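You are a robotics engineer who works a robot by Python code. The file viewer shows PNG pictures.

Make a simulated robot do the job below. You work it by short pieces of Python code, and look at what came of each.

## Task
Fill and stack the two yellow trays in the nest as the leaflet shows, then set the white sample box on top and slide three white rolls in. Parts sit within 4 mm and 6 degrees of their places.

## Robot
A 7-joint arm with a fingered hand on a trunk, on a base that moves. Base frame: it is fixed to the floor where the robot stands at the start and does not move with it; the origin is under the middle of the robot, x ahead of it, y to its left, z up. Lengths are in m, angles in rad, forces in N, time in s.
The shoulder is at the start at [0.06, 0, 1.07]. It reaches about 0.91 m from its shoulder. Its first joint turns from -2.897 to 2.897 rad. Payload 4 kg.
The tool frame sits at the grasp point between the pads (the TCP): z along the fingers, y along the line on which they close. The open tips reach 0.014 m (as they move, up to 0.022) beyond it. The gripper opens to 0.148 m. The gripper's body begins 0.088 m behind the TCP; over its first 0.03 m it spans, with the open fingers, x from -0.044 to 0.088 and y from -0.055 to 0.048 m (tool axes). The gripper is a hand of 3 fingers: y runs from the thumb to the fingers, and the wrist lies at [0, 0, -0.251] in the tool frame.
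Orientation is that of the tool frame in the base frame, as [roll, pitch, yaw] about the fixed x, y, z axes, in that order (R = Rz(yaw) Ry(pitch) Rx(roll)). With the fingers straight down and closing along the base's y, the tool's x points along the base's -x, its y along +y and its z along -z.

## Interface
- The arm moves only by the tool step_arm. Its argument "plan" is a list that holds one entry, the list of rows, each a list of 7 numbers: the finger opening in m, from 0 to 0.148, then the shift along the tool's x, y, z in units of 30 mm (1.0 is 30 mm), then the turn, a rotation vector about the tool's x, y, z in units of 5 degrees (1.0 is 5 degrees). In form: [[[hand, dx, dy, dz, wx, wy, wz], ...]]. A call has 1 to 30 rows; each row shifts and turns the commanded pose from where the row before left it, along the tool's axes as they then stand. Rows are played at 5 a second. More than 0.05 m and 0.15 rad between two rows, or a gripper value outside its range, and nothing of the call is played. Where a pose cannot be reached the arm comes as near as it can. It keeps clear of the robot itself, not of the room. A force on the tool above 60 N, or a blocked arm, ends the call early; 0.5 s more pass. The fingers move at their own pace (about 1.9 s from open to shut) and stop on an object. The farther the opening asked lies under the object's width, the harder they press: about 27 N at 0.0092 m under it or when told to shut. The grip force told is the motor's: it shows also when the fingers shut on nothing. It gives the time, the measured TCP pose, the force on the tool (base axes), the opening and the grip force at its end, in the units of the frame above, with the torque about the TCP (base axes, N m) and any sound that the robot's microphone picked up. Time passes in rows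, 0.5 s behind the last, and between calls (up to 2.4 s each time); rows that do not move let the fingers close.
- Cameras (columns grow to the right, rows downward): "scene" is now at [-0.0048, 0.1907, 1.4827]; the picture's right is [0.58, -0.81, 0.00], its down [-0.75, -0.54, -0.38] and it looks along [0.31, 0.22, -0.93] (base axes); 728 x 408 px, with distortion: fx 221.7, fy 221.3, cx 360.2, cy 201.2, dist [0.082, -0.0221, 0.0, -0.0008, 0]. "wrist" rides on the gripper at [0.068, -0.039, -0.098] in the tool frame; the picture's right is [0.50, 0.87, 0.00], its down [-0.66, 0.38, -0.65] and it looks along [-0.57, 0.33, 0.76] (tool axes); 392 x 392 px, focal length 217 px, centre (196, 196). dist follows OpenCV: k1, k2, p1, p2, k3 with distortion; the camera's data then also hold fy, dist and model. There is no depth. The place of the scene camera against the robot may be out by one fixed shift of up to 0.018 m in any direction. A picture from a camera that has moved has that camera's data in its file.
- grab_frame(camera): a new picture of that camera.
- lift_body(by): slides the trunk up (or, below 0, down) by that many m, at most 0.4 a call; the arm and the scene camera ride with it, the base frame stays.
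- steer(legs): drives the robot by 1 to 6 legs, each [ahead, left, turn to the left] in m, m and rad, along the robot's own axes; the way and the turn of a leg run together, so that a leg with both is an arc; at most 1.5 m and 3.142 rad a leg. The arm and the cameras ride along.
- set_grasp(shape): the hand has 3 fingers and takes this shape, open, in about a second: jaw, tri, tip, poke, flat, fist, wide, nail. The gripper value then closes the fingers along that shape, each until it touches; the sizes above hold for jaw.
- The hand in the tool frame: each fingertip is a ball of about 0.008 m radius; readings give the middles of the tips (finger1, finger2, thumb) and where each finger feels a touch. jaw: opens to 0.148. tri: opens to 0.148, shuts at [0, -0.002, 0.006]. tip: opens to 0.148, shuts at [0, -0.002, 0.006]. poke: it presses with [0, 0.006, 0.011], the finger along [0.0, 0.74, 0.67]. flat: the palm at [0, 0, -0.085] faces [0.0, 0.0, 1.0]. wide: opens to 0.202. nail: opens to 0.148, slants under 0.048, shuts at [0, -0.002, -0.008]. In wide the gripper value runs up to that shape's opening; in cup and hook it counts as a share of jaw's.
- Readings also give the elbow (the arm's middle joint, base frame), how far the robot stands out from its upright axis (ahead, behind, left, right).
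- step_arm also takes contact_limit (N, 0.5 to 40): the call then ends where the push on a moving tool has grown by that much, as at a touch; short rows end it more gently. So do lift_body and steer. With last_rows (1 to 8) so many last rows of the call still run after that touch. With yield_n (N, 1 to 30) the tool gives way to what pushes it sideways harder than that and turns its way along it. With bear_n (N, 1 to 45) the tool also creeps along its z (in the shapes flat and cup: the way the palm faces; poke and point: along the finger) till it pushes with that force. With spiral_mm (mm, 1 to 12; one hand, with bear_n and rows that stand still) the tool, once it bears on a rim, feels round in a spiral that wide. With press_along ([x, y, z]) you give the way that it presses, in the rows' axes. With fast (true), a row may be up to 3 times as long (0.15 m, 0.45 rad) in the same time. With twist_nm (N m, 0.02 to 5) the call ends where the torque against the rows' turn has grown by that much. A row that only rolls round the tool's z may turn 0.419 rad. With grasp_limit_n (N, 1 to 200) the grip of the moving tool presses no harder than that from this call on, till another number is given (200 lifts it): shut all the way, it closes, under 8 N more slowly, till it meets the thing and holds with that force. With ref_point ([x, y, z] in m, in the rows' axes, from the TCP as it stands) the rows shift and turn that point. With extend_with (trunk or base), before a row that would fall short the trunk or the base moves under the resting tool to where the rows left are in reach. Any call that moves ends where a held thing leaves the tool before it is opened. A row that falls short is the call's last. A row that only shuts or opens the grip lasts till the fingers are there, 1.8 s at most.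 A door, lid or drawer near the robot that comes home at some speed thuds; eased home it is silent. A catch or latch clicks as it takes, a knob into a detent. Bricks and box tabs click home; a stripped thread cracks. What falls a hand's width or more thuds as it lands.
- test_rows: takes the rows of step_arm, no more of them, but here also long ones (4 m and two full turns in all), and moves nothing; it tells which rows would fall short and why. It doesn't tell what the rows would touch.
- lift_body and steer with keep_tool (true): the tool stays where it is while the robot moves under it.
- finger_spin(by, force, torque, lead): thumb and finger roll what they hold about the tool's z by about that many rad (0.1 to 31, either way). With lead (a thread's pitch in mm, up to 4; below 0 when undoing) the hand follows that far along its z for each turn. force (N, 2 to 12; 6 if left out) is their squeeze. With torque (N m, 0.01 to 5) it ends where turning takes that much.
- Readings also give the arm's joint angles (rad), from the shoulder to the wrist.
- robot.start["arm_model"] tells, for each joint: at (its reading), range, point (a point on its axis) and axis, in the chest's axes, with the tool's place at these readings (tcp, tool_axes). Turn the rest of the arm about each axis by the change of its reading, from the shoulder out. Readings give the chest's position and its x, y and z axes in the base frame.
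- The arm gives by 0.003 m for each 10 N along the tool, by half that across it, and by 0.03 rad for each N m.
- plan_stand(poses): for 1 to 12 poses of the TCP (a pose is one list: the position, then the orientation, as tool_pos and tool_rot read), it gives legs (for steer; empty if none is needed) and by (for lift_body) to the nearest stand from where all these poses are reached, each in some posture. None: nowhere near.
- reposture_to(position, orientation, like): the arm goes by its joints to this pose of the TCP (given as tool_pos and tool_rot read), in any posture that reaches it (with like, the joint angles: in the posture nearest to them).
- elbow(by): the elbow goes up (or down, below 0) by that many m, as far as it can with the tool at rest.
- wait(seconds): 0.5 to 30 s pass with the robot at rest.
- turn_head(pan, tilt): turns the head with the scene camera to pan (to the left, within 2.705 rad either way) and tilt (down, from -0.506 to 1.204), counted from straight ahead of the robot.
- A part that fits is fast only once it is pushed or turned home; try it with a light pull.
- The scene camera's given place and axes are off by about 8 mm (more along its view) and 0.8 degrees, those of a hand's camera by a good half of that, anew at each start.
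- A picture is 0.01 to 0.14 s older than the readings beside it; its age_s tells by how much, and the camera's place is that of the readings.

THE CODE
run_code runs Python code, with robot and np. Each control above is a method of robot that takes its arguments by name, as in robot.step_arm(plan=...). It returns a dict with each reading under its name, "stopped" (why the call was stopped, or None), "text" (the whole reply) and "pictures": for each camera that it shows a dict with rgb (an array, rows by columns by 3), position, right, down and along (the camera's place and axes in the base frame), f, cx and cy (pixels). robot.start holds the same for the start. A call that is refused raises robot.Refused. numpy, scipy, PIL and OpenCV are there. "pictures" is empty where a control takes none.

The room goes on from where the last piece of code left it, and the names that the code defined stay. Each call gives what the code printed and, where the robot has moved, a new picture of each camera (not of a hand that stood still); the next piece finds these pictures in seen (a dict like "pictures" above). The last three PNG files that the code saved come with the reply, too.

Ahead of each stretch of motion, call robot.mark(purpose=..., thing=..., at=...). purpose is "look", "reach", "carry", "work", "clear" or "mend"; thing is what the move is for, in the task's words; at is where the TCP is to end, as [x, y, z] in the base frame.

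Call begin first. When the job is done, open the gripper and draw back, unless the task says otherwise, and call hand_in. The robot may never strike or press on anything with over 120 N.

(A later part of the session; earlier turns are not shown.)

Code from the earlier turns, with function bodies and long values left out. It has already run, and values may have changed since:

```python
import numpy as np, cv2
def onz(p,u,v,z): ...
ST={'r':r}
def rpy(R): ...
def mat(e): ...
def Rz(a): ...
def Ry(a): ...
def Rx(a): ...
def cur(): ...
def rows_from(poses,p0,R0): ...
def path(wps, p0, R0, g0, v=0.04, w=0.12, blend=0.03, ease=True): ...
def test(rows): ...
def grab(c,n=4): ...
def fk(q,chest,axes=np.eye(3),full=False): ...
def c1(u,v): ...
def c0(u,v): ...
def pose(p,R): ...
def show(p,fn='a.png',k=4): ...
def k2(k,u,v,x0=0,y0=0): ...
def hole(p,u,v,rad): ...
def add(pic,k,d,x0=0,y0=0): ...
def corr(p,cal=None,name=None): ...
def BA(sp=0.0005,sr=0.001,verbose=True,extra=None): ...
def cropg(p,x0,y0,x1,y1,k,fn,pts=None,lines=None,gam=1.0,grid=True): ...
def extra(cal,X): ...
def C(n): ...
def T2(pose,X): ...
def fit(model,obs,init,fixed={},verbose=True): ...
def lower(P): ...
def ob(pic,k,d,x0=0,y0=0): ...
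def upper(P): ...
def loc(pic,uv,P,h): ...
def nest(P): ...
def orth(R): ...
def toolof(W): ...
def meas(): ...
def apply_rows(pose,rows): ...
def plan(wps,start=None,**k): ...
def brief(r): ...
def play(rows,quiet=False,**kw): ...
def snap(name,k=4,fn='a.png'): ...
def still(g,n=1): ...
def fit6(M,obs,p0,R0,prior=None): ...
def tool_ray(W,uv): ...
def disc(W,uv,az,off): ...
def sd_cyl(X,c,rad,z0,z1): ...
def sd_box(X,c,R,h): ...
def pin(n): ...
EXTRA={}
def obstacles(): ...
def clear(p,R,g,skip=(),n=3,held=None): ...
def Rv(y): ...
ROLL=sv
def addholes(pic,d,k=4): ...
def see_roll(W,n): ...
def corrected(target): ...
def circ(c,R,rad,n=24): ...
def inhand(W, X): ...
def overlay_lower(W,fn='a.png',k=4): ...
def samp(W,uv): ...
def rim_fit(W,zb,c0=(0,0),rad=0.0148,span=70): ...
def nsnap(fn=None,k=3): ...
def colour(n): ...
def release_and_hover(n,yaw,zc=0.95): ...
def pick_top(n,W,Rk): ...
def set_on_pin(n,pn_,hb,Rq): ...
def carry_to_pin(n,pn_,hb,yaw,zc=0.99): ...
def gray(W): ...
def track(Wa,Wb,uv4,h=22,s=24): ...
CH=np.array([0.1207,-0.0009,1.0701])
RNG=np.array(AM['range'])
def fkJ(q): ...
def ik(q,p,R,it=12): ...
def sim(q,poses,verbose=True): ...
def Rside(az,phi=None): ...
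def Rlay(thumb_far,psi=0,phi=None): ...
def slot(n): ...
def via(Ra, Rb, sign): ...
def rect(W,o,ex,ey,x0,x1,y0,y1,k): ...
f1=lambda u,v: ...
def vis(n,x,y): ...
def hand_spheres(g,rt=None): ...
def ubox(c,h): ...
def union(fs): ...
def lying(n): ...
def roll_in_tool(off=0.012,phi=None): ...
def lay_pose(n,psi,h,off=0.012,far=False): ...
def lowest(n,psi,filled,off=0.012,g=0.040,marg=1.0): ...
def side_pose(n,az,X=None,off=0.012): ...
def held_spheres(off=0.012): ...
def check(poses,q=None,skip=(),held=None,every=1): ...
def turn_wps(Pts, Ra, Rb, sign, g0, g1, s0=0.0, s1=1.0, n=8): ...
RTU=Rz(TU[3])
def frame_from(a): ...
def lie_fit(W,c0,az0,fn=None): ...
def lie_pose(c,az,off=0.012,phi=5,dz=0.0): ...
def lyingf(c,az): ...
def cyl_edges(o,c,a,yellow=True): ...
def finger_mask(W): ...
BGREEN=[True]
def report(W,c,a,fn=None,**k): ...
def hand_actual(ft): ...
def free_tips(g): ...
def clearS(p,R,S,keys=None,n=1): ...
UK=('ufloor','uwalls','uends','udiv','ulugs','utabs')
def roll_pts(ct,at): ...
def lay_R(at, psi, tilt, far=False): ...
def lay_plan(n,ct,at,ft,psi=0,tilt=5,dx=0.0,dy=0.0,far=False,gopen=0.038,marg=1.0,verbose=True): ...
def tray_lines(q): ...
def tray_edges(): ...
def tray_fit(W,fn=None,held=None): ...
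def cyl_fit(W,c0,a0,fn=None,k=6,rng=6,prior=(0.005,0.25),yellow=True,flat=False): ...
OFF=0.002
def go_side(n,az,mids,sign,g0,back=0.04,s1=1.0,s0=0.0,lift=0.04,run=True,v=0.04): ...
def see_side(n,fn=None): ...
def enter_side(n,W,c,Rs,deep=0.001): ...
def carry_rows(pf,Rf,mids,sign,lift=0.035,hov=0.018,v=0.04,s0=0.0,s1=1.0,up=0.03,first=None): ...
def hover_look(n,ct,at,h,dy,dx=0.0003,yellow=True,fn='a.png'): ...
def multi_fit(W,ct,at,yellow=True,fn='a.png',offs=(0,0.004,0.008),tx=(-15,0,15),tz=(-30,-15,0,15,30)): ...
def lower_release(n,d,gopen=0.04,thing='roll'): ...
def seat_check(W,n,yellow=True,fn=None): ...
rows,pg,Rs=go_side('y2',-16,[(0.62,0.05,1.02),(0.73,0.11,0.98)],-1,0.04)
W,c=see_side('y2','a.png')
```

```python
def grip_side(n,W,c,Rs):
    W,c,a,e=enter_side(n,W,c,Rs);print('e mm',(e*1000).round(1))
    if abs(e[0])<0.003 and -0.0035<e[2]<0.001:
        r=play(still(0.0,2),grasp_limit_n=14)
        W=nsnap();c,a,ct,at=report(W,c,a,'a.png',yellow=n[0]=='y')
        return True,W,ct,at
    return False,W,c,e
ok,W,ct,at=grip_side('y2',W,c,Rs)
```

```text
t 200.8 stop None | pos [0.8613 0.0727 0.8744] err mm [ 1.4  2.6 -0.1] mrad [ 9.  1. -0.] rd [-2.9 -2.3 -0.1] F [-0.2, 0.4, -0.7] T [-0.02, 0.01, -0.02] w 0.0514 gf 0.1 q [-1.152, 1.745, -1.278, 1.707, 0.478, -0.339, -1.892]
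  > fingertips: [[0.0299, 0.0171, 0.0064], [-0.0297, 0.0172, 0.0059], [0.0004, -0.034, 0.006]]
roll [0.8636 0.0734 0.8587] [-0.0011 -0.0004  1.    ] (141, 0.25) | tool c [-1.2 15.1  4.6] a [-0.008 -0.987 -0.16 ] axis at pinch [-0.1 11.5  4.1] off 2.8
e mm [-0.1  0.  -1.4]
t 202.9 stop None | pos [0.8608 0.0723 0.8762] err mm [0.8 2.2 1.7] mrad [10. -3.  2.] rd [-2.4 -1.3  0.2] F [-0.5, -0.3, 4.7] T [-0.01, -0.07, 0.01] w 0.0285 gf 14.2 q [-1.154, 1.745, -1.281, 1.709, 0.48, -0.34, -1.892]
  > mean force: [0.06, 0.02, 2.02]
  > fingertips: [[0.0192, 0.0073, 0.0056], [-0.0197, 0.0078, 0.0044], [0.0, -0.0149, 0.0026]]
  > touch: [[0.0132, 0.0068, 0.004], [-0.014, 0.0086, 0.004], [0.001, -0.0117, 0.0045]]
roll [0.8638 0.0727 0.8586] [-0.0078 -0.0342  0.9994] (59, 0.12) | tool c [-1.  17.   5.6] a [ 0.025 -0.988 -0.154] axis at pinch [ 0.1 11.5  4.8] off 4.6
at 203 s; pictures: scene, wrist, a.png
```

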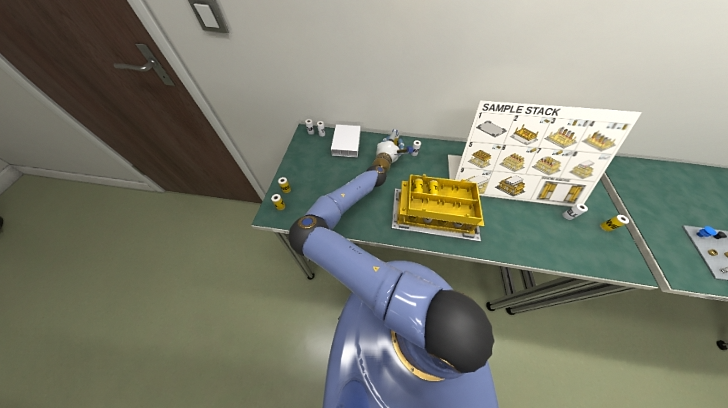

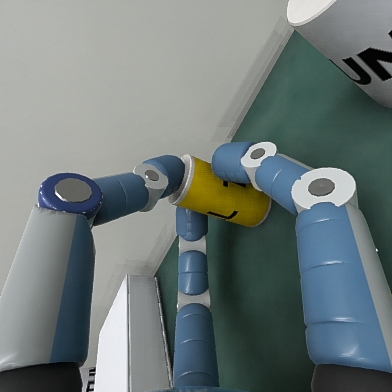

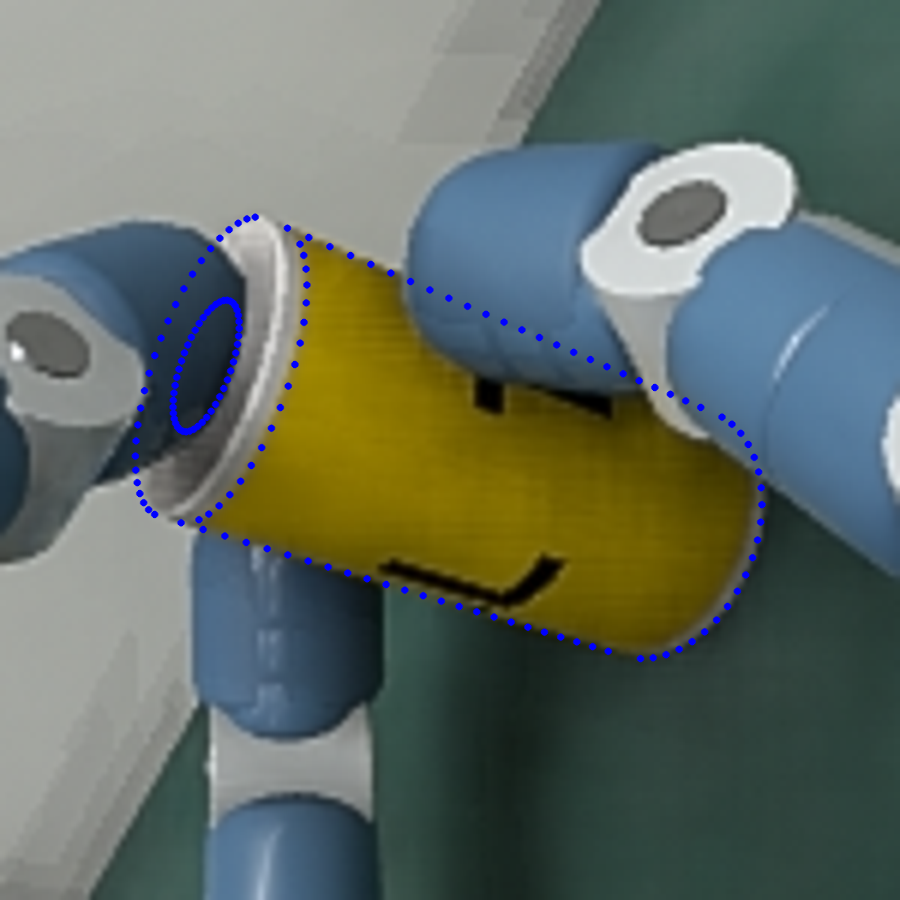

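```python
ROLL.pop('y2',None)
CT0=np.array([-0.001,0.0242,0.0069]);AT0=np.array([-0.01,-0.972,-0.235]);AT0/=np.linalg.norm(AT0)
FT0=[[0.0153,0.004,0.0041],[-0.0166,0.0061,0.0038],[-0.0002,-0.0091,0.0]]
ct,at=CT0.copy(),AT0.copy()
pf,Rf,h=lay_plan('B2',ct,at,FT0,0,tilt=6,dx=0.0003)
rows,ph=carry_rows(pf,Rf,[(0.76,0.09,0.975),(0.66,0.02,1.02)],1,hov=0.021)
```

```text
B2 psi 0 tilt 6 drop 23.5 (1.2, 'udiv') roll gaps [(1.8, 'udiv'), (2.6, 'uwalls'), (13.7, 'utabs')]
hand mm [(27.0, 'table'), (44.9, 'table'), (56.0, 'uends'), (47.5, 'uends'), (50.9, 'uends'), (62.4, 'uends'), (69.9, 'uends'), (65.7, 'ulugs'), (49.0, 'ulugs'), (46.0, 'ulugs'), (47.9, 'ulugs'), (42.5, 'uwalls'), (18.2, 'uwalls')] min (7.4, 'uwalls', 25) | arm (0.048, 'ufloor') ik 0.0 q [-0.91  0.46 -1.4   2.15  0.67  0.89 -0.79] margin 0.4
27 every row is in reach
at 203 s; pictures: scene, wrist
```

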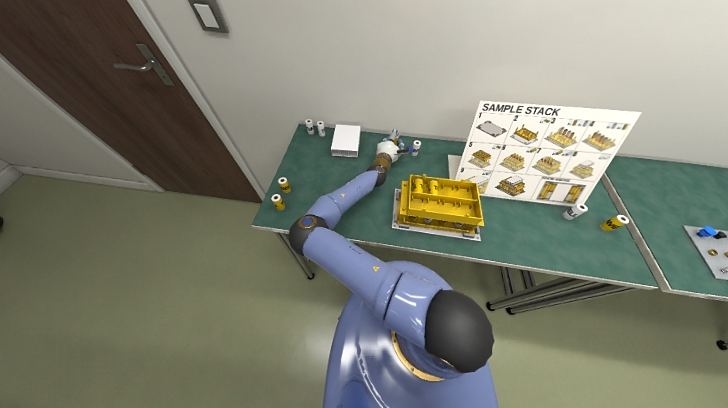

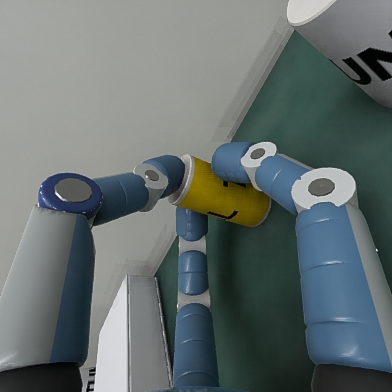

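```python
robot.mark(purpose='carry',thing='yellow roll to the upper tray, back row',at=[float(x) for x in pf])
r=play(rows)
W,ct2,at2,dT,d=hover_look('B2',ct,at,h,0.0)
```

```text
t 208.8 stop None | pos [ 0.5521 -0.0926  0.97  ] err mm [0.5 2.  0.8] mrad [3. 1. 1.] rd [-2.8 -3.6 -0.6] F [0.0, 0.6, -0.3] T [0.02, 0.02, -0.01] w 0.0245 gf 13.9 q [-0.906, 0.485, -1.414, 2.145, 0.696, 0.909, -0.827]
  > fingertips: [[0.0167, 0.006, 0.0029], [-0.0193, 0.0074, 0.0039], [0.0007, -0.01, 0.0025]]
  > touch: [[0.014, 0.007, 0.005], [-0.0135, 0.0064, 0.0042], [-0.0009, -0.0049, 0.0052]]
roll [ 0.5771 -0.0953  0.9641] [-0.9874  0.0774  0.1377] (53, 0.15) | tool c [-0.9 24.2  9.1] a [ 0.008 -0.964 -0.266] axis at pinch [ 0.2 11.5  5.9] off 12.2
tray shift mm [0.9 1.7 1.9] yaw -0.1 n 39 res 0.14
move mm [  0.1  -0.4 -17.6] axis in tray [-0.99   0.016  0.138] tips [[0.0167, 0.006, 0.0029], [-0.0193, 0.0074, 0.0039], [0.0007, -0.01, 0.0025]]
at 209 s; pictures: scene, wrist, a.png, b.png
```

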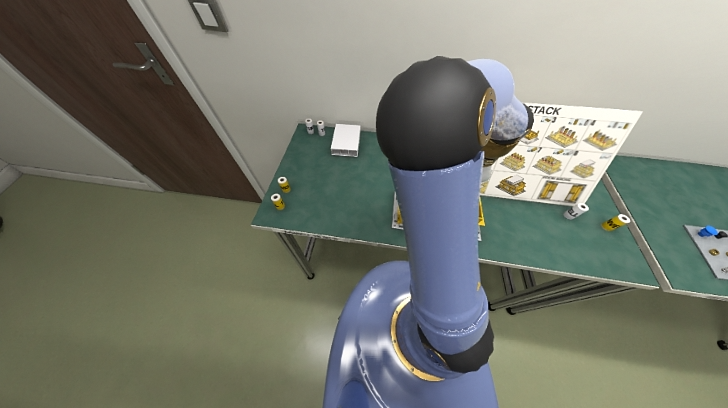

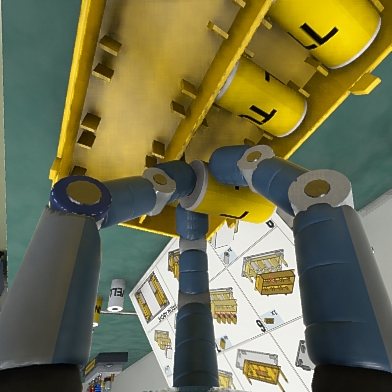

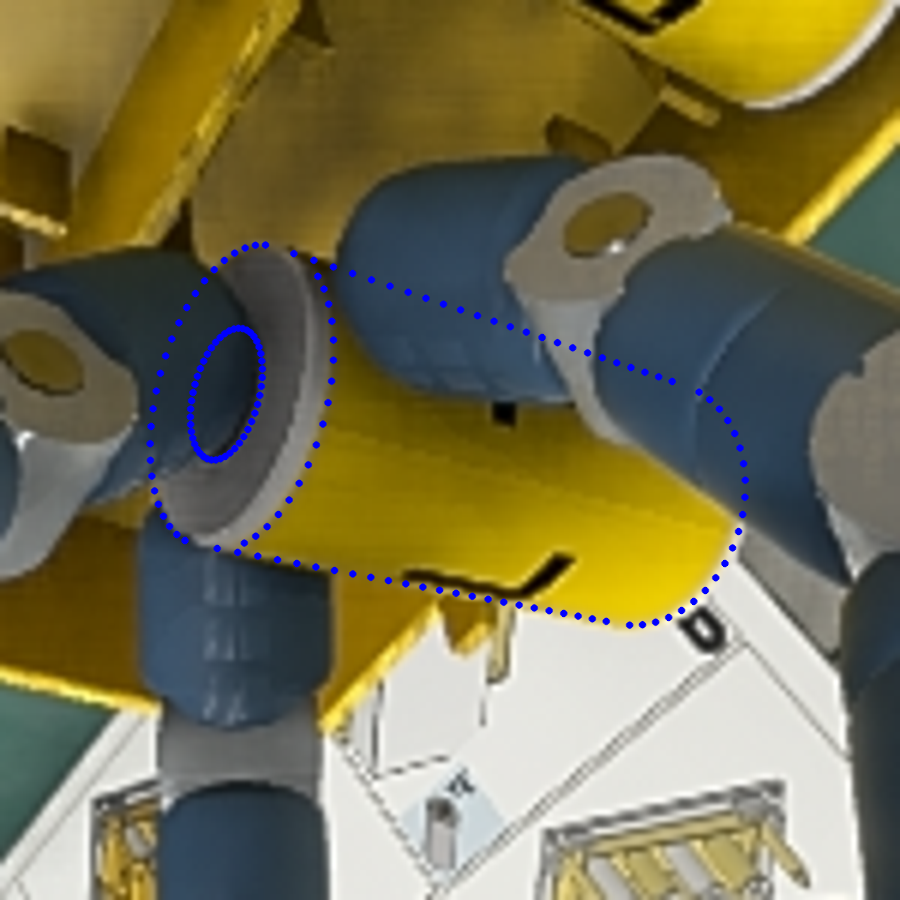

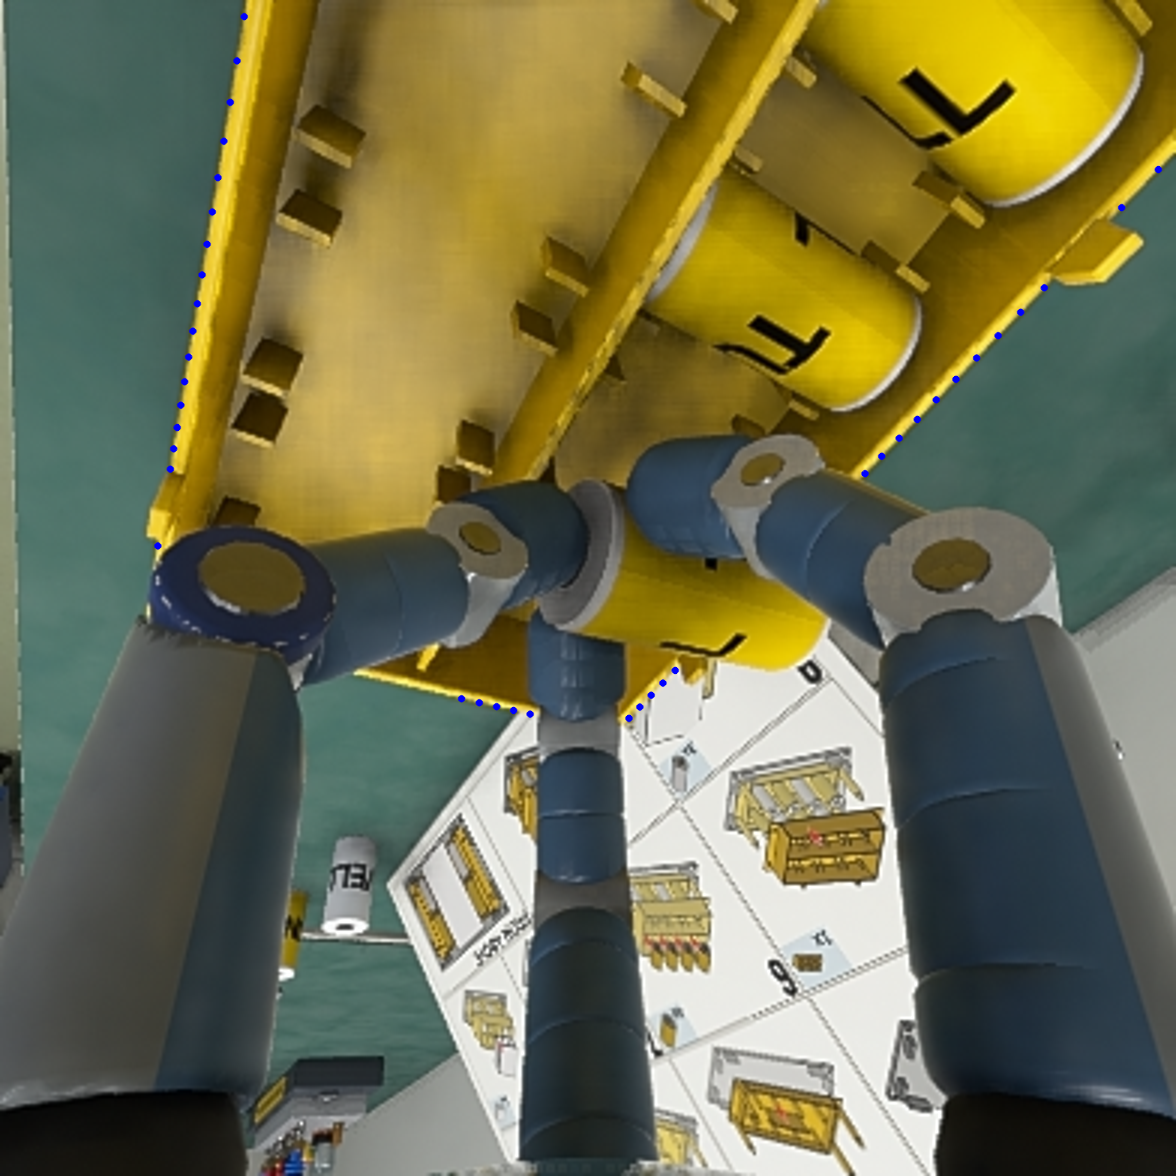

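```python
def finish_lay(n,d,yellow=True,gopen=0.04):
    r=lower_release(n,d)
    if not r['stopped']:
        robot.mark(purpose='clear',thing=('yellow' if yellow else 'white')+' roll in the upper tray',at=[float(x) for x in ST['cmd'][0]])
        r=play(still(gopen,2)); EXTRA['L'+n]=lying(n)
        W=nsnap();seat_check(W,n,yellow,'a.png')
    else: W=nsnap('a.png')
    return W
W=finish_lay('B2',d+[0,0,-0.002])
```

```text
t 210.4 stop stopped in row 5: the force on the tool changed by as much as was asked; the commanded pose now lies on the row's line, as far along as the tool got | pos [ 0.5521 -0.0926  0.9537] err mm [0.4 2.5 4.1] mrad [3. 3. 2.] rd [-0.6 -2.  -1.3] F [-0.4, 0.5, -0.4] T [-0.01, 0.02, -0.02] w 0.0258 gf 14.1 q [-0.857, 0.496, -1.354, 2.164, 0.728, 0.869, -0.853]
  > fingertips: [[0.0164, 0.0042, 0.0031], [-0.0176, 0.005, 0.0028], [0.0005, -0.0079, 0.0006]]
  > touch: [[0.0139, 0.0044, 0.0039], [-0.0143, 0.005, 0.004], [0.0, -0.0038, 0.0028]]
  > stopped in row 5: the force on the tool changed by as much as was asked; the commanded pose now lies on the row's line, as far along as the tool got
at 210 s; pictures: scene, wrist, a.png
```

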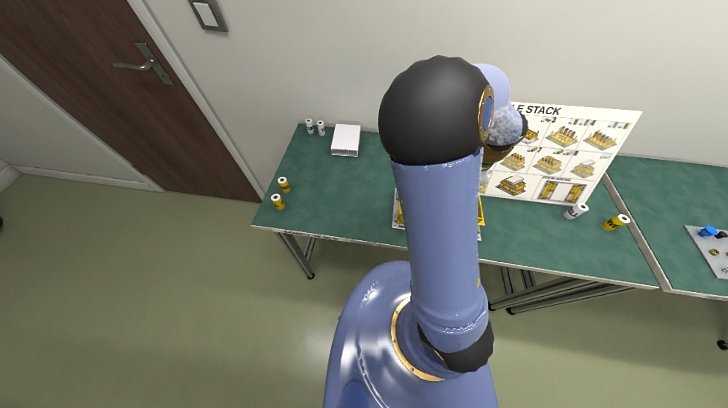

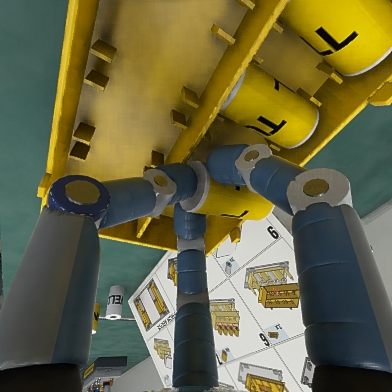

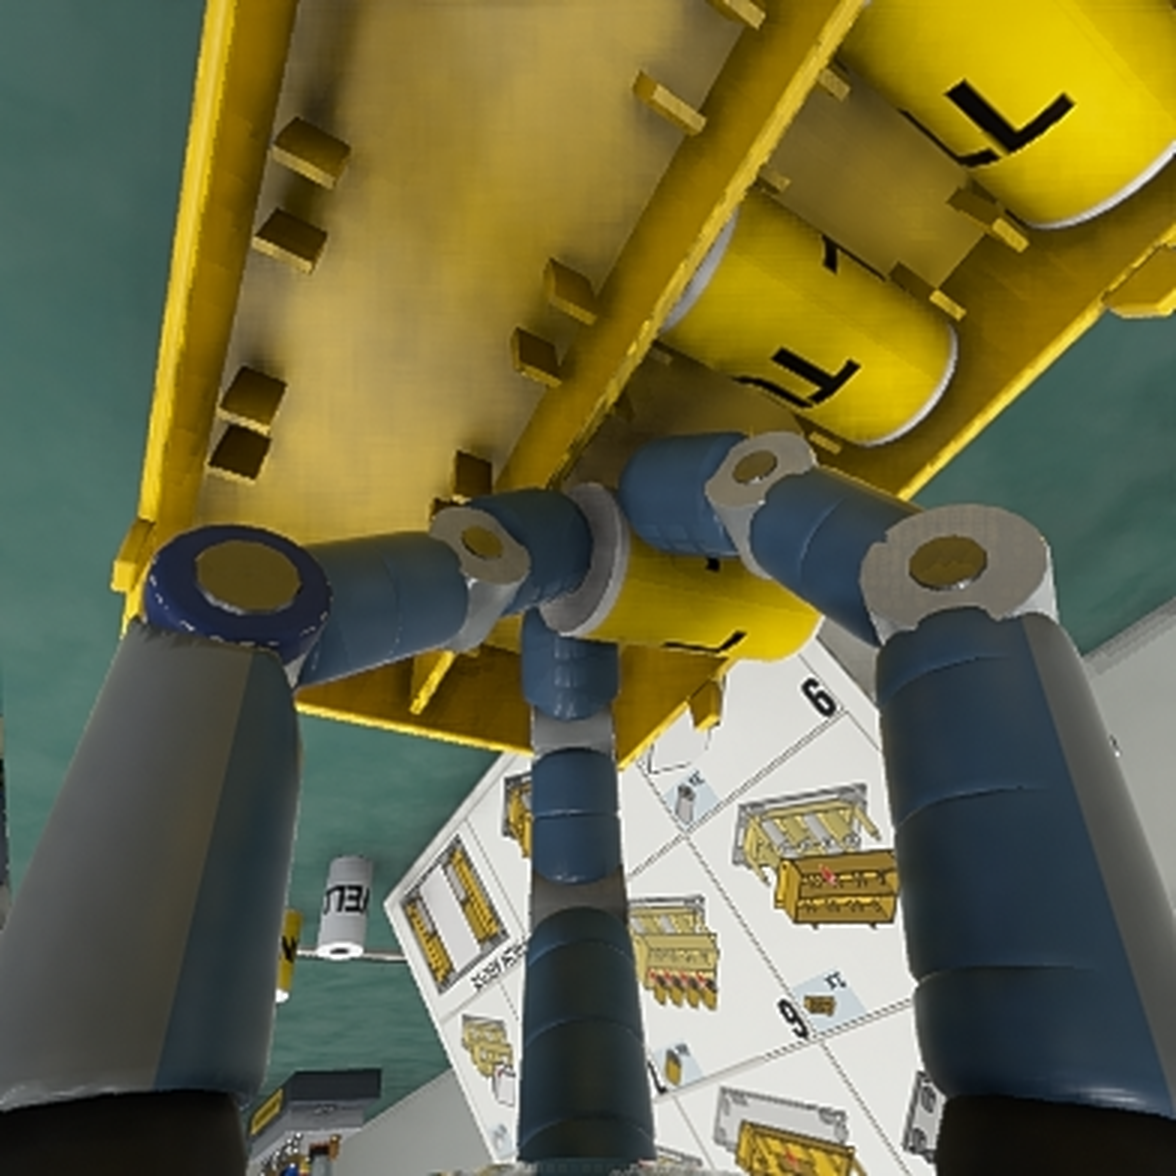

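```python
BGREEN[0]=False
c,a,ct3,at3=multi_fit(W,ct2,at2,offs=(0,0.002),tx=(-8,0,8),tz=(-15,-7,0,7,15))
p,R=toolof(W);dT=tray_fit(W,None,roll_pts(ct3,at3))
print('roll in slot frame mm',((c-slot('B2')-dT)@RTU*1000).round(1),'axis',(a@RTU).round(3))
print(clearS(p-dT,R,roll_pts(ct3,at3),UK,3), clearS(p-dT,R,hand_actual(np.array(W['r']['fingertips'])),UK,3))
```

```text
(54, 0.15) [-0.8 23.9  9.6] [ 0.012 -0.943 -0.333]
(54, 0.16) [-1.  23.9  9.7] [ 0.015 -0.942 -0.336]
(54, 0.17) [-0.8 23.9  9.6] [ 0.011 -0.943 -0.333]
(53, 0.15) [-1.2 23.8  9.8] [ 0.02  -0.941 -0.339]
(53, 0.16) [-0.4 24.   9.3] [ 0.002 -0.944 -0.329]
(53, 0.18) [-0.3 24.   9.2] [-0.001 -0.945 -0.328]
roll [ 0.5768 -0.0952  0.9472] [-0.9733  0.0827  0.2142] (53, 0.19) | tool c [-1.  23.8  9.7] a [ 0.016 -0.941 -0.338] axis at pinch [ 0.3 11.5  5.6] off 12.1
tray shift mm [0.3 1.8 0.5] yaw -0.16 n 41 res 0.13
roll in slot frame mm [ 0.5  0.4 25.6] axis [-0.977  0.023  0.214]
[(2.2, 'uwalls'), (2.4, 'udiv'), (13.0, 'utabs')] [(7.1, 'udiv'), (20.1, 'LB1'), (24.3, 'utabs')]
at 210 s; pictures: a.png
```

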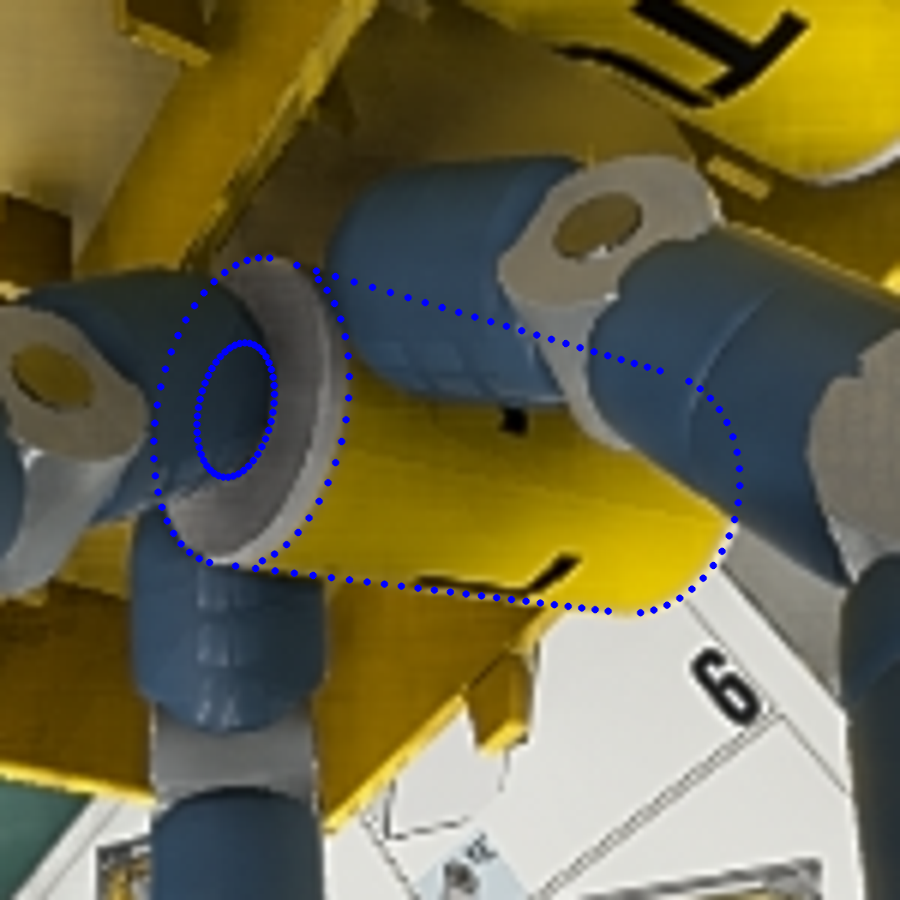

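```python
robot.mark(purpose='clear',thing='yellow roll in the upper tray',at=[float(x) for x in ST['cmd'][0]])
r=play(still(0.04,2)); EXTRA['LB2']=lying('B2')
W=nsnap();seat_check(W,'B2',True,'a.png')
```

```text
t 212.0 stop None | pos [ 0.552  -0.0926  0.954 ] err mm [-0.1 -0.   0.2] mrad [-0. -0. -0.] rd [-0.6 -2.  -1.4] F [0.2, 0.7, -0.4] T [-0.03, 0.01, 0.03] w 0.04 gf 0.0 q [-0.859, 0.496, -1.354, 2.164, 0.728, 0.869, -0.853]
  > mean force: [-0.15, 0.05, -0.09]
  > fingertips: [[0.0239, 0.0141, 0.0054], [-0.0243, 0.0146, 0.0064], [-0.0004, -0.027, 0.0063]]
tray shift mm [0.1 1.7 0.5] yaw -0.15 n 45 res 0.19
B2 off mm [-0.   0.9 -0.1] axis [-1.     0.005  0.001] (80, 0.3)
at 212 s; pictures: scene, wrist, a.png
```

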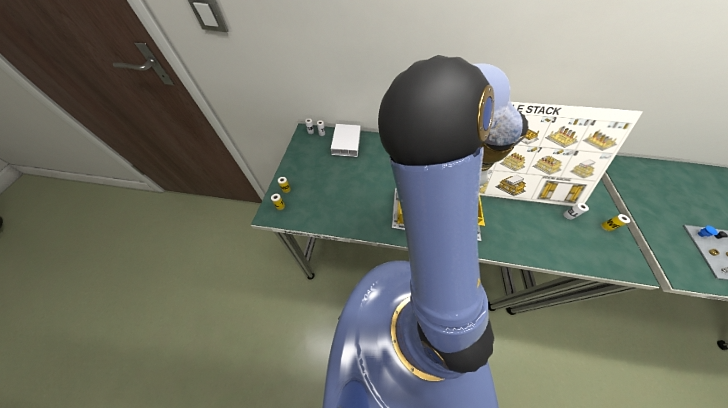

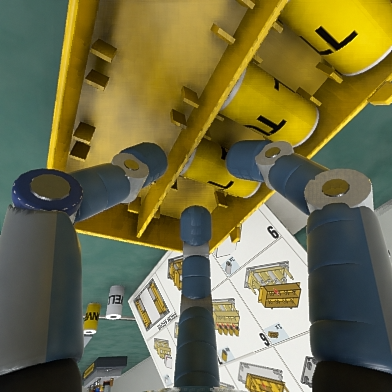

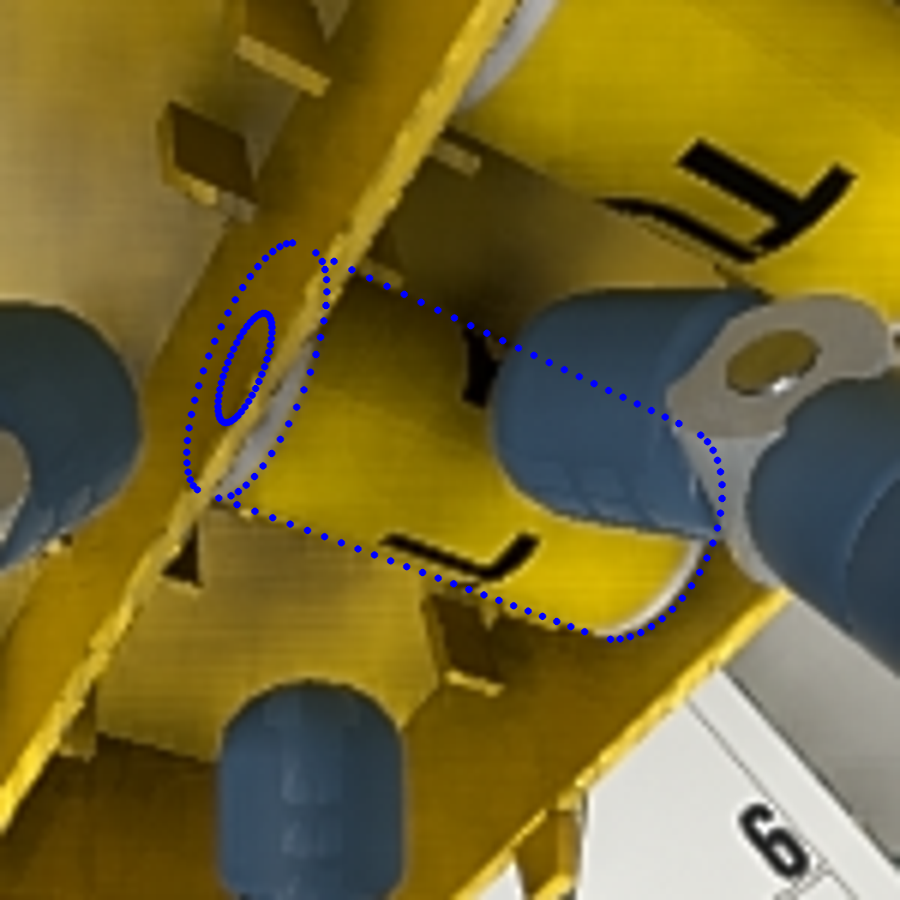

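```python
for n,psis,dy in (('F0',(10,20),-0.002),('F1',(0,),0),('F2',(0,),0),('F3',(-10,-20),0.002),('B3',(-10,-20),0.002)):
    for far in ((False,True) if n[0]=='F' else (False,)):
        for psi in psis:
            print(far,end=' ');lay_plan(n,CT0,AT0,FT0,psi,tilt=6,dx=0.0003*(-1 if far else 1),dy=dy,far=far)
S=robot.grab_frame(camera='scene')['pictures']['scene']
print(ST['r']['text'])
```

```text
False F0 psi 10 tilt 6 drop 35.5 (1.3, 'ulugs') roll gaps [(2.0, 'ulugs'), (3.5, 'uwalls'), (5.0, 'udiv')]
False F0 psi 20 tilt 6 drop 34.5 (1.0, 'ulugs') roll gaps [(2.0, 'ulugs'), (2.7, 'uwalls'), (4.5, 'udiv')]
True F0 psi 10 tilt 6 drop 30.0 (1.3, 'LB0') roll gaps [(2.6, 'ulugs'), (3.3, 'uwalls'), (3.7, 'udiv')]
True F0 psi 20 tilt 6 drop 29.5 (1.3, 'LB0') roll gaps [(2.5, 'ulugs'), (3.2, 'uwalls'), (3.3, 'udiv')]
False F1 psi 0 tilt 6 drop 29.0 (1.0, 'uwalls') roll gaps [(1.8, 'uwalls'), (3.8, 'udiv'), (8.8, 'LB1')]
True F1 psi 0 tilt 6 drop 30.0 (1.2, 'LB1') roll gaps [(3.3, 'uwalls'), (3.7, 'udiv'), (7.6, 'LB1')]
False F2 psi 0 tilt 6 drop 29.0 (1.0, 'uwalls') roll gaps [(1.8, 'uwalls'), (3.8, 'udiv'), (8.8, 'LB2')]
True F2 psi 0 tilt 6 drop 30.0 (1.2, 'LB2') roll gaps [(3.3, 'uwalls'), (3.7, 'udiv'), (7.6, 'LB2')]
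False F3 psi -10 tilt 6 drop 35.5 (1.1, 'ulugs') roll gaps [(1.9, 'ulugs'), (3.5, 'uwalls'), (5.0, 'udiv')]
False F3 psi -20 tilt 6 drop 35.0 (1.1, 'ulugs') roll gaps [(1.9, 'ulugs'), (3.1, 'uwalls'), (4.7, 'udiv')]
True F3 psi -10 tilt 6 drop 23.5 (1.1, 'uends') roll gaps [(1.8, 'udiv'), (2.0, 'ulugs'), (2.6, 'uwalls')]
True F3 psi -20 tilt 6 drop 23.0 (1.0, 'udiv') roll gaps [(1.8, 'udiv'), (2.0, 'ulugs'), (2.6, 'uwalls')]
False B3 psi -10 tilt 6 drop 23.5 (1.1, 'uends') roll gaps [(1.8, 'udiv'), (2.0, 'ulugs'), (2.6, 'uwalls')]
False B3 psi -20 tilt 6 drop 23.5 (1.4, 'udiv') roll gaps [(1.8, 'udiv'), (2.0, 'ulugs'), (2.6, 'uwalls')]
time_s: 212.0
tool_pos: [0.5514, -0.0946, 0.9526]
tool_rot: [3.011, -0.004, 1.501]
contact_force: [0.2, 0.7, -0.4]
mean force: [-0.15, 0.05, -0.09]
ft_torque: [-0.03, 0.01, 0.03]
gripper_width: 0.04
grasp_force: 0.0
shape: jaw
fingertips: [[0.0239, 0.0141, 0.0054], [-0.0243, 0.0146, 0.0064], [-0.0004, -0.027, 0.0063]]
joint angles: [-0.859, 0.496, -1.354, 2.164, 0.728, 0.869, -0.853]
elbow: [0.3166, 0.1028, 1.3634]
joints allow a turn about the tool's z of: [4.363, -2.618]
trunk travel left (down, up): [-0.506, 0.084]
robot x, y, heading: [0.1172, 0.0054, 0.001]
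stands out: [0.471, 0.308, 0.335, 0.261]
chest position: [0.12, 0.0014, 1.0709]
chest axes: [[1.0, 0.0, -0.0001], [0.0, 1.0, -0.0001], [0.0001, 0.0001, 1.0]]
head pan, tilt: [0.101, 1.002]
at 212 s; pictures: none, as the robot has not moved
```

```python
EXTRA['LB3']=lying('B3')
for dy in (0.0,-0.002,-0.004):
    for psi in (-30,-20,-10,0):
        print('dy',dy,end=' ');lay_plan('F3',CT0,AT0,FT0,psi,tilt=6,dx=0.0,dy=dy)
for psi in (-30,-20,-10): lay_plan('F3',CT0,AT0,FT0,psi,tilt=6,dx=0.0,dy=0.002,far=True)
del EXTRA['LB3']
S=grab('scene');qS=corr(S)
cropg(S,440,240,728,380,5,'s.png')
for uv in ((490,306),(510,311),(311,276)): print(uv,onz(qS,*uv,0.0))
```

```text
dy 0.0 F3 psi -30 tilt 6 drop 32.5 (1.2, 'ulugs') roll gaps [(1.5, 'uwalls'), (1.8, 'ulugs'), (4.4, 'udiv')]
dy 0.0 F3 psi -20 tilt 6 drop 33.0 (1.1, 'ulugs') roll gaps [(1.6, 'uwalls'), (1.8, 'ulugs'), (4.5, 'udiv')]
dy 0.0 F3 psi -10 tilt 6 drop 34.0 (1.3, 'ulugs') roll gaps [(1.8, 'ulugs'), (2.1, 'uwalls'), (4.6, 'udiv')]
dy 0.0 F3 psi 0 tilt 6 drop 34.5 (1.2, 'ulugs') roll gaps [(1.8, 'ulugs'), (2.5, 'uwalls'), (4.8, 'udiv')]
dy -0.002 F3 psi -30 tilt 6 drop 29.5 (1.1, 'ulugs') roll gaps [(1.5, 'uwalls'), (1.9, 'ulugs'), (4.1, 'udiv')]
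dy -0.002 F3 psi -20 tilt 6 drop 29.5 (1.0, 'ulugs') roll gaps [(1.5, 'uwalls'), (1.9, 'ulugs'), (4.1, 'udiv')]
dy -0.002 F3 psi -10 tilt 6 drop 30.0 (1.0, 'ulugs') roll gaps [(1.5, 'uwalls'), (1.9, 'ulugs'), (4.1, 'udiv')]
dy -0.002 F3 psi 0 tilt 6 drop 31.5 (1.0, 'ulugs') roll gaps [(1.5, 'uwalls'), (1.9, 'ulugs'), (4.3, 'udiv')]
dy -0.004 F3 psi -30 tilt 6 drop 28.5 (1.0, 'uwalls') roll gaps [(1.5, 'uwalls'), (2.1, 'ulugs'), (4.0, 'udiv')]
dy -0.004 F3 psi -20 tilt 6 drop 29.0 (1.2, 'uwalls') roll gaps [(1.5, 'uwalls'), (2.1, 'ulugs'), (4.1, 'udiv')]
dy -0.004 F3 psi -10 tilt 6 drop 29.0 (1.1, 'uwalls') roll gaps [(1.5, 'uwalls'), (2.1, 'ulugs'), (4.1, 'udiv')]
dy -0.004 F3 psi 0 tilt 6 drop 31.0 (1.4, 'uends') roll gaps [(1.5, 'uwalls'), (2.1, 'ulugs'), (4.3, 'udiv')]
F3 psi -30 tilt 6 drop 28.0 (1.2, 'LB3') roll gaps [(1.9, 'udiv'), (2.8, 'ulugs'), (3.4, 'uwalls')]
F3 psi -20 tilt 6 drop 29.0 (1.2, 'LB3') roll gaps [(2.7, 'udiv'), (2.8, 'ulugs'), (3.5, 'uwalls')]
F3 psi -10 tilt 6 drop 29.5 (1.0, 'LB3') roll gaps [(2.9, 'ulugs'), (3.1, 'udiv'), (3.5, 'uwalls')]
(490, 306) [ 0.4331 -0.6251  0.    ]
(510, 311) [ 0.4194 -0.7344  0.    ]
(311, 276) [0.4952 0.4893 0.    ]
at 212 s; pictures: s.png
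```

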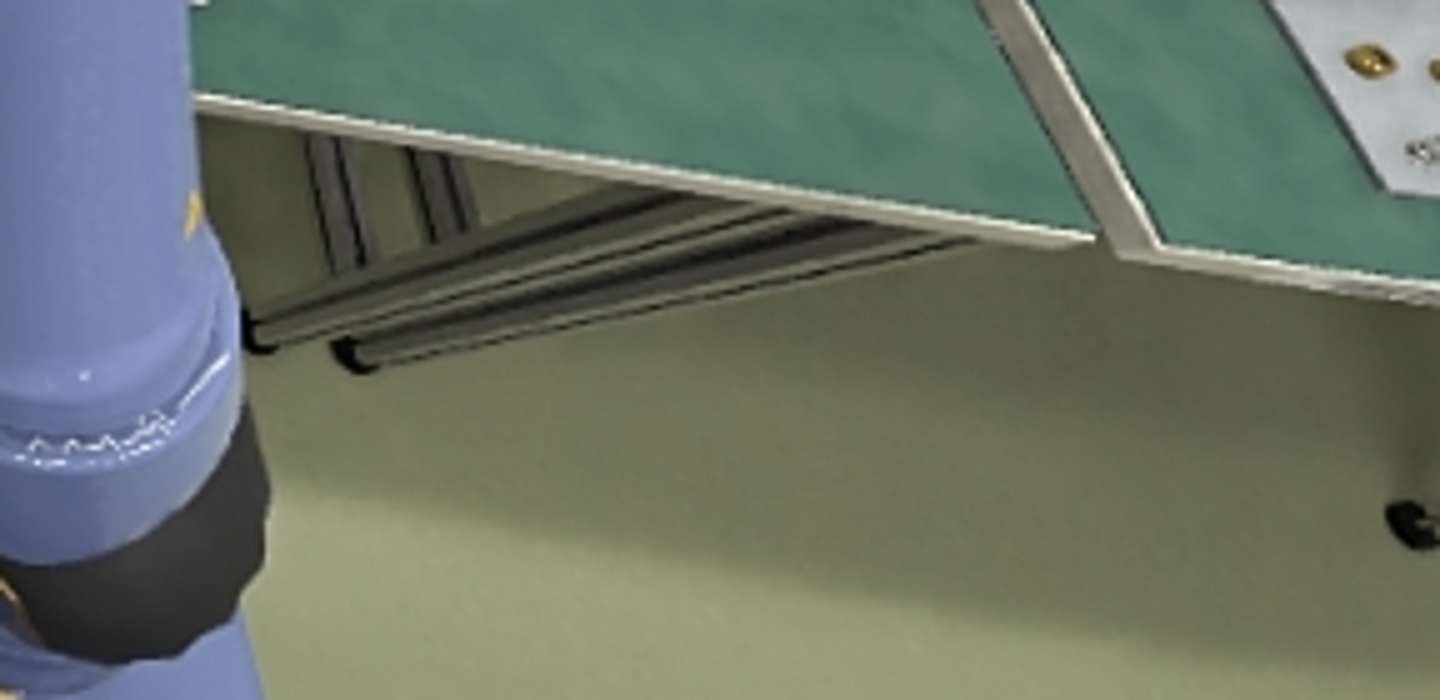

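```python
print(RNG)
def sim_seq(poses,q,skip=()):
    O=obstacles();Q=[];err=0;wa=(9,'');hm=(999,'');dmin=9
    for p,R,g in poses:
        q,e,pts=ik(q,p,R,6);err=max(err,e);Q.append(q)
        A=np.array([pts[3]+(pts[5]-pts[3])*s for s in np.linspace(0,1,8)]+[pts[1]+(pts[3]-pts[1])*s for s in np.linspace(0.3,1,5)])
        wa=min(wa,min((round(float(f(A).min()-0.06),3),k) for k,f in O.items()))
        hm=min(hm,clear(p,R,g,skip=skip,n=1)[0]);dmin=min(dmin,np.linalg.norm((pts[5]-CH)[:2]))
    Q=np.array(Q);m=np.minimum(Q-RNG[:,0],RNG[:,1]-Q)
    return q,dict(err=round(err,3),marg=round(float(m.min()),2),j=int(m.min(0).argmin())+1,arm=wa,hand=hm,wd=round(dmin,2),q6=round(float(np.abs(Q[:,5]).min()),2))
def side_path(n,az,p0,R0,mids,sign,g0=0.04):
    pg,Rs=side_pose(n,az,off=OFF);pa=pg-Rs[:,2]*0.04+[0,0,0.004]
    wps=turn_wps([p0]+list(mids)+[pa-Rs[:,2]*0.012+[0,0,0.022]],R0,Rs,sign,g0,0.056)+[(pa,Rs,0.056),(pg,Rs,0.054)]
    return path(wps,p0,R0,g0,v=0.05,w=0.18),pg,Rs
CH0=CH.copy();q0=np.array(ST['r']['joint angles']);p0,R0=ST['cmd']
for base in ((0.12,0.0),(0.1,-0.15),(0.09,-0.33)):
    CH=np.array([base[0],base[1],CH0[2]]);sh=CH-CH0;sh[2]=0
    for az in (-20,-40,-60,-80):
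        for sign in (-1,1):
            pg,Rs=side_pose('y10',az,off=OFF);st=p0+sh+[0,0,0.05]
            mid=[(st+pg)/2*[1,1,0]+[0,0,1.02]]
            poses,pg,Rs=side_path('y10',az,st,R0,mid,sign)
            q,info=sim_seq(poses,q0,skip=('y10',))
            if info['err']<0.01: print(base,az,sign,round(via(R0,Rs,sign)[1]),q.round(2),info)
CH=CH0.copy()
```

```text
[[-2.8623  2.8623]
 [-1.4661  2.0595]
 [-2.5656  2.5656]
 [ 0.0349  2.5656]
 [-2.8623  2.8623]
 [-2.0071  2.0071]
 [-3.002   3.002 ]]
(0.12, 0.0) -20 1 194 [ 1.09  1.22 -0.37  1.37  2.23  1.31  0.67] {'err': np.float64(0.0), 'marg': 0.38, 'j': 4, 'arm': (0.041, 'table'), 'hand': (12.7, 'table'), 'wd': np.float64(0.38), 'q6': 0.71}
(0.12, 0.0) -40 1 212 [ 0.89  1.13 -0.4   1.65  2.71  1.19  0.5 ] {'err': np.float64(0.0), 'marg': 0.16, 'j': 5, 'arm': (0.025, 'table'), 'hand': (12.7, 'table'), 'wd': np.float64(0.37), 'q6': 0.5}
(0.12, 0.0) -60 -1 -129 [ 0.34  1.36 -0.9   1.73  0.19 -0.97 -2.31] {'err': np.float64(0.0), 'marg': 0.31, 'j': 4, 'arm': (0.023, 'table'), 'hand': (3.9, 'g4'), 'wd': np.float64(0.38), 'q6': 0.06}
(0.12, 0.0) -80 -1 -110 [ 0.01  1.8  -1.36  1.63  0.34 -0.29 -1.72] {'err': np.float64(0.0), 'marg': 0.26, 'j': 2, 'arm': (-0.045, 'uends'), 'hand': (-23.7, 'g4'), 'wd': np.float64(0.41), 'q6': 0.05}
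(0.12, 0.0) -80 1 250 [-0.01  2.03 -1.58  1.63  2.86  0.28  2.3 ] {'err': np.float64(0.008), 'marg': 0.0, 'j': 5, 'arm': (-0.061, 'uwalls'), 'hand': (-23.0, 'g4'), 'wd': np.float64(0.4), 'q6': 0.28}
(0.1, -0.15) -20 1 194 [ 0.84  1.04 -0.38  1.96  2.43  1.49  0.36] {'err': np.float64(0.0), 'marg': 0.2, 'j': 4, 'arm': (0.041, 'table'), 'hand': (12.7, 'table'), 'wd': np.float64(0.35), 'q6': 0.56}
(0.1, -0.15) -40 -1 -148 [ 0.16  1.34 -0.9   2.12  0.04 -1.46 -2.25] {'err': np.float64(0.002), 'marg': 0.08, 'j': 4, 'arm': (0.025, 'table'), 'hand': (12.7, 'table'), 'wd': np.float64(0.32), 'q6': 0.07}
(0.1, -0.15) -60 -1 -129 [-0.26  1.6  -1.11  2.12  0.39 -0.87 -1.93] {'err': np.float64(0.0), 'marg': 0.12, 'j': 4, 'arm': (0.005, 'uends'), 'hand': (3.9, 'g4'), 'wd': np.float64(0.35), 'q6': 0.03}
(0.1, -0.15) -80 -1 -110 [-0.46  1.85 -1.31  1.95  0.16 -0.16 -1.4 ] {'err': np.float64(0.0), 'marg': 0.21, 'j': 2, 'arm': (-0.055, 'ulugs'), 'hand': (-23.7, 'g4'), 'wd': np.float64(0.4), 'q6': 0.04}
(0.1, -0.15) -80 1 250 [-0.48  1.94 -1.37  1.95  2.76  0.17  2.36] {'err': np.float64(0.0), 'marg': 0.09, 'j': 5, 'arm': (-0.058, 'uwalls'), 'hand': (-23.0, 'g4'), 'wd': np.float64(0.4), 'q6': 0.15}
(0.09, -0.33) -60 -1 -129 [-1.01  1.83 -1.13  2.36  0.36 -0.39 -1.48] {'err': np.float64(0.002), 'marg': 0.0, 'j': 4, 'arm': (0.023, 'table'), 'hand': (3.9, 'g4'), 'wd': np.float64(0.31), 'q6': 0.06}
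(0.09, -0.33) -80 -1 -110 [-0.97  1.73 -1.19  2.12 -0.06  0.19 -1.13] {'err': np.float64(0.0), 'marg': 0.27, 'j': 4, 'arm': (0.0, 'uends'), 'hand': (-23.7, 'g4'), 'wd': np.float64(0.4), 'q6': 0.19}
at 212 s; pictures: none, as the robot has not moved
```

```python
def lay_path(pf,Rf,p0,R0,mids,sign):
    wps=[(p0+[0,0,0.035],R0,0.028)]+turn_wps([p0+[0,0,0.035]]+list(mids)+[pf+[0,0,0.05]],R0,Rf,sign,0.028,0.028)+[(pf+[0,0,0.02],Rf,0.028)]
    return path(wps,p0,R0,0.028,v=0.05,w=0.18)
pB3,RB3,hB3=lay_plan('B3',CT0,AT0,FT0,-10,tilt=6,dx=0.0003,dy=0.002)
pF3,RF3,hF3=lay_plan('F3',CT0,AT0,FT0,-15,tilt=6,dx=0.0003,dy=-0.0025)
p0,R0=ST['cmd']
for az in (-15,-25,-35):
    st=p0+[0,0,0.04]
    poses,pg,Rs=side_path('y10',az,st,R0,[(0.53,-0.3,1.02),(0.51,-0.48,0.99)],1)
    q,info=sim_seq(poses,q0,skip=('y10',));print('y10',az,q.round(2),info)
    q,info=sim_seq(lay_path(pB3,RB3,pg,Rs,[(0.52,-0.5,0.98),(0.53,-0.3,1.02)],-1),q,skip=('y10',));print('  B3',q.round(2),info)
    for az2 in (-15,-25,-35):
        poses,pg2,Rs2=side_path('g4',az2,pB3+[0,0,0.04],RB3,[(0.53,-0.28,1.02),(0.52,-0.4,0.99)],1)
        q2,info=sim_seq(poses,q,skip=('y10','g4'));print('    g4',az2,q2.round(2),info)
```

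```text
B3 psi -10 tilt 6 drop 23.5 (1.1, 'uends') roll gaps [(1.8, 'udiv'), (2.0, 'ulugs'), (2.6, 'uwalls')]
F3 psi -15 tilt 6 drop 29.0 (1.0, 'uwalls') roll gaps [(1.8, 'uwalls'), (2.2, 'ulugs'), (3.7, 'udiv')]
y10 -15 [ 1.12  1.26 -0.37  1.27  2.14  1.35  0.72] {'err': np.float64(0.0), 'marg': 0.35, 'j': 4, 'arm': (0.044, 'table'), 'hand': (12.7, 'table'), 'wd': np.float64(0.37), 'q6': 0.74}
  B3 [-0.4   0.18 -0.74  2.15 -0.01  0.68 -0.27] {'err': np.float64(0.0), 'marg': 0.35, 'j': 4, 'arm': (0.062, 'table'), 'hand': (18.3, 'udiv'), 'wd': np.float64(0.37), 'q6': 0.41}
    g4 -15 [ 0.97  1.1  -0.33  1.7   2.25  1.4   0.47] {'err': np.float64(0.0), 'marg': 0.26, 'j': 4, 'arm': (0.031, 'table'), 'hand': (12.7, 'table'), 'wd': np.float64(0.35), 'q6': 0.32}
    g4 -25 [ 0.88  1.06 -0.35  1.83  2.49  1.37  0.41] {'err': np.float64(0.0), 'marg': 0.21, 'j': 4, 'arm': (0.027, 'table'), 'hand': (12.7, 'table'), 'wd': np.float64(0.34), 'q6': 0.19}
    g4 -35 [-1.23 -1.47 -2.1   1.92 -0.54 -0.69  2.23] {'err': np.float64(0.035), 'marg': 0.0, 'j': 2, 'arm': (0.026, 'table'), 'hand': (12.7, 'table'), 'wd': np.float64(0.34), 'q6': 0.04}
y10 -25 [ 1.05  1.19 -0.37  1.46  2.34  1.28  0.61] {'err': np.float64(0.0), 'marg': 0.33, 'j': 4, 'arm': (0.037, 'table'), 'hand': (12.7, 'table'), 'wd': np.float64(0.36), 'q6': 0.63}
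  B3 [-0.53  0.21 -0.89  2.15  0.06  0.68 -0.33] {'err': np.float64(0.0), 'marg': 0.33, 'j': 4, 'arm': (0.056, 'table'), 'hand': (18.3, 'udiv'), 'wd': np.float64(0.37), 'q6': 0.32}
    g4 -15 [ 0.96  1.1  -0.35  1.7   2.26  1.41  0.48] {'err': np.float64(0.0), 'marg': 0.26, 'j': 4, 'arm': (0.031, 'table'), 'hand': (12.7, 'table'), 'wd': np.float64(0.35), 'q6': 0.32}
    g4 -25 [-1.1  -1.47 -1.95  1.85 -0.72 -0.34  2.18] {'err': np.float64(0.132), 'marg': 0.0, 'j': 2, 'arm': (0.079, 'table'), 'hand': (12.7, 'table'), 'wd': np.float64(0.34), 'q6': 0.01}
    g4 -35 [-1.23 -1.47 -2.11  1.92 -0.54 -0.69  2.24] {'err': np.float64(0.027), 'marg': 0.0, 'j': 2, 'arm': (0.026, 'table'), 'hand': (12.7, 'table'), 'wd': np.float64(0.34), 'q6': 0.04}
y10 -35 [ 0.96  1.14 -0.38  1.6   2.57  1.22  0.52] {'err': np.float64(0.0), 'marg': 0.29, 'j': 5, 'arm': (0.029, 'table'), 'hand': (12.7, 'table'), 'wd': np.float64(0.36), 'q6': 0.51}
  B3 [-0.71  0.28 -1.11  2.15  0.2   0.69 -0.46] {'err': np.float64(0.0), 'marg': 0.31, 'j': 4, 'arm': (0.05, 'table'), 'hand': (18.3, 'udiv'), 'wd': np.float64(0.37), 'q6': 0.24}
    g4 -15 [-1.18 -1.47 -2.11  1.7   1.51  0.39  0.08] {'err': np.float64(0.037), 'marg': 0.0, 'j': 2, 'arm': (0.036, 'table'), 'hand': (12.7, 'table'), 'wd': np.float64(0.35), 'q6': 0.01}
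    g4 -25 [-1.1  -1.47 -1.94  1.85 -0.68 -0.33  2.13] {'err': np.float64(0.139), 'marg': 0.0, 'j': 2, 'arm': (0.084, 'table'), 'hand': (12.7, 'table'), 'wd': np.float64(0.34), 'q6': 0.04}
    g4 -35 [-1.23 -1.47 -2.1   1.92 -0.54 -0.69  2.23] {'err': np.float64(0.036), 'marg': 0.0, 'j': 2, 'arm': (0.026, 'table'), 'hand': (12.7, 'table'), 'wd': np.float64(0.34), 'q6': 0.04}
at 212 s; pictures: none, as the robot has not moved
```

```python
rows,pg,Rs=go_side('y10',-12,[(0.53,-0.3,1.02),(0.50,-0.5,0.99)],1,0.04,v=0.045)
```

```text
hand mm [(24.9, 'udiv'), (45.3, 'udiv'), (43.1, 'uends'), (44.9, 'uends'), (66.7, 'uends'), (98.7, 'uends'), (129.4, 'uends'), (144.6, 'table'), (130.2, 'g4'), (109.5, 'g4'), (95.2, 'g4'), (77.5, 'g4'), (54.0, 'y10'), (37.6, 'y10'), (22.8, 'table'), (17.6, 'y10'), (8.1, 'y10'), (6.3, 'y10')] min (6.3, 'y10', 34) | arm (0.046, 'table') ik 0.0 q [ 1.18  1.28 -0.3   1.2   2.03  1.34  0.74] margin 0.36
29 every row is in reach
at 212 s; pictures: scene, wrist
```

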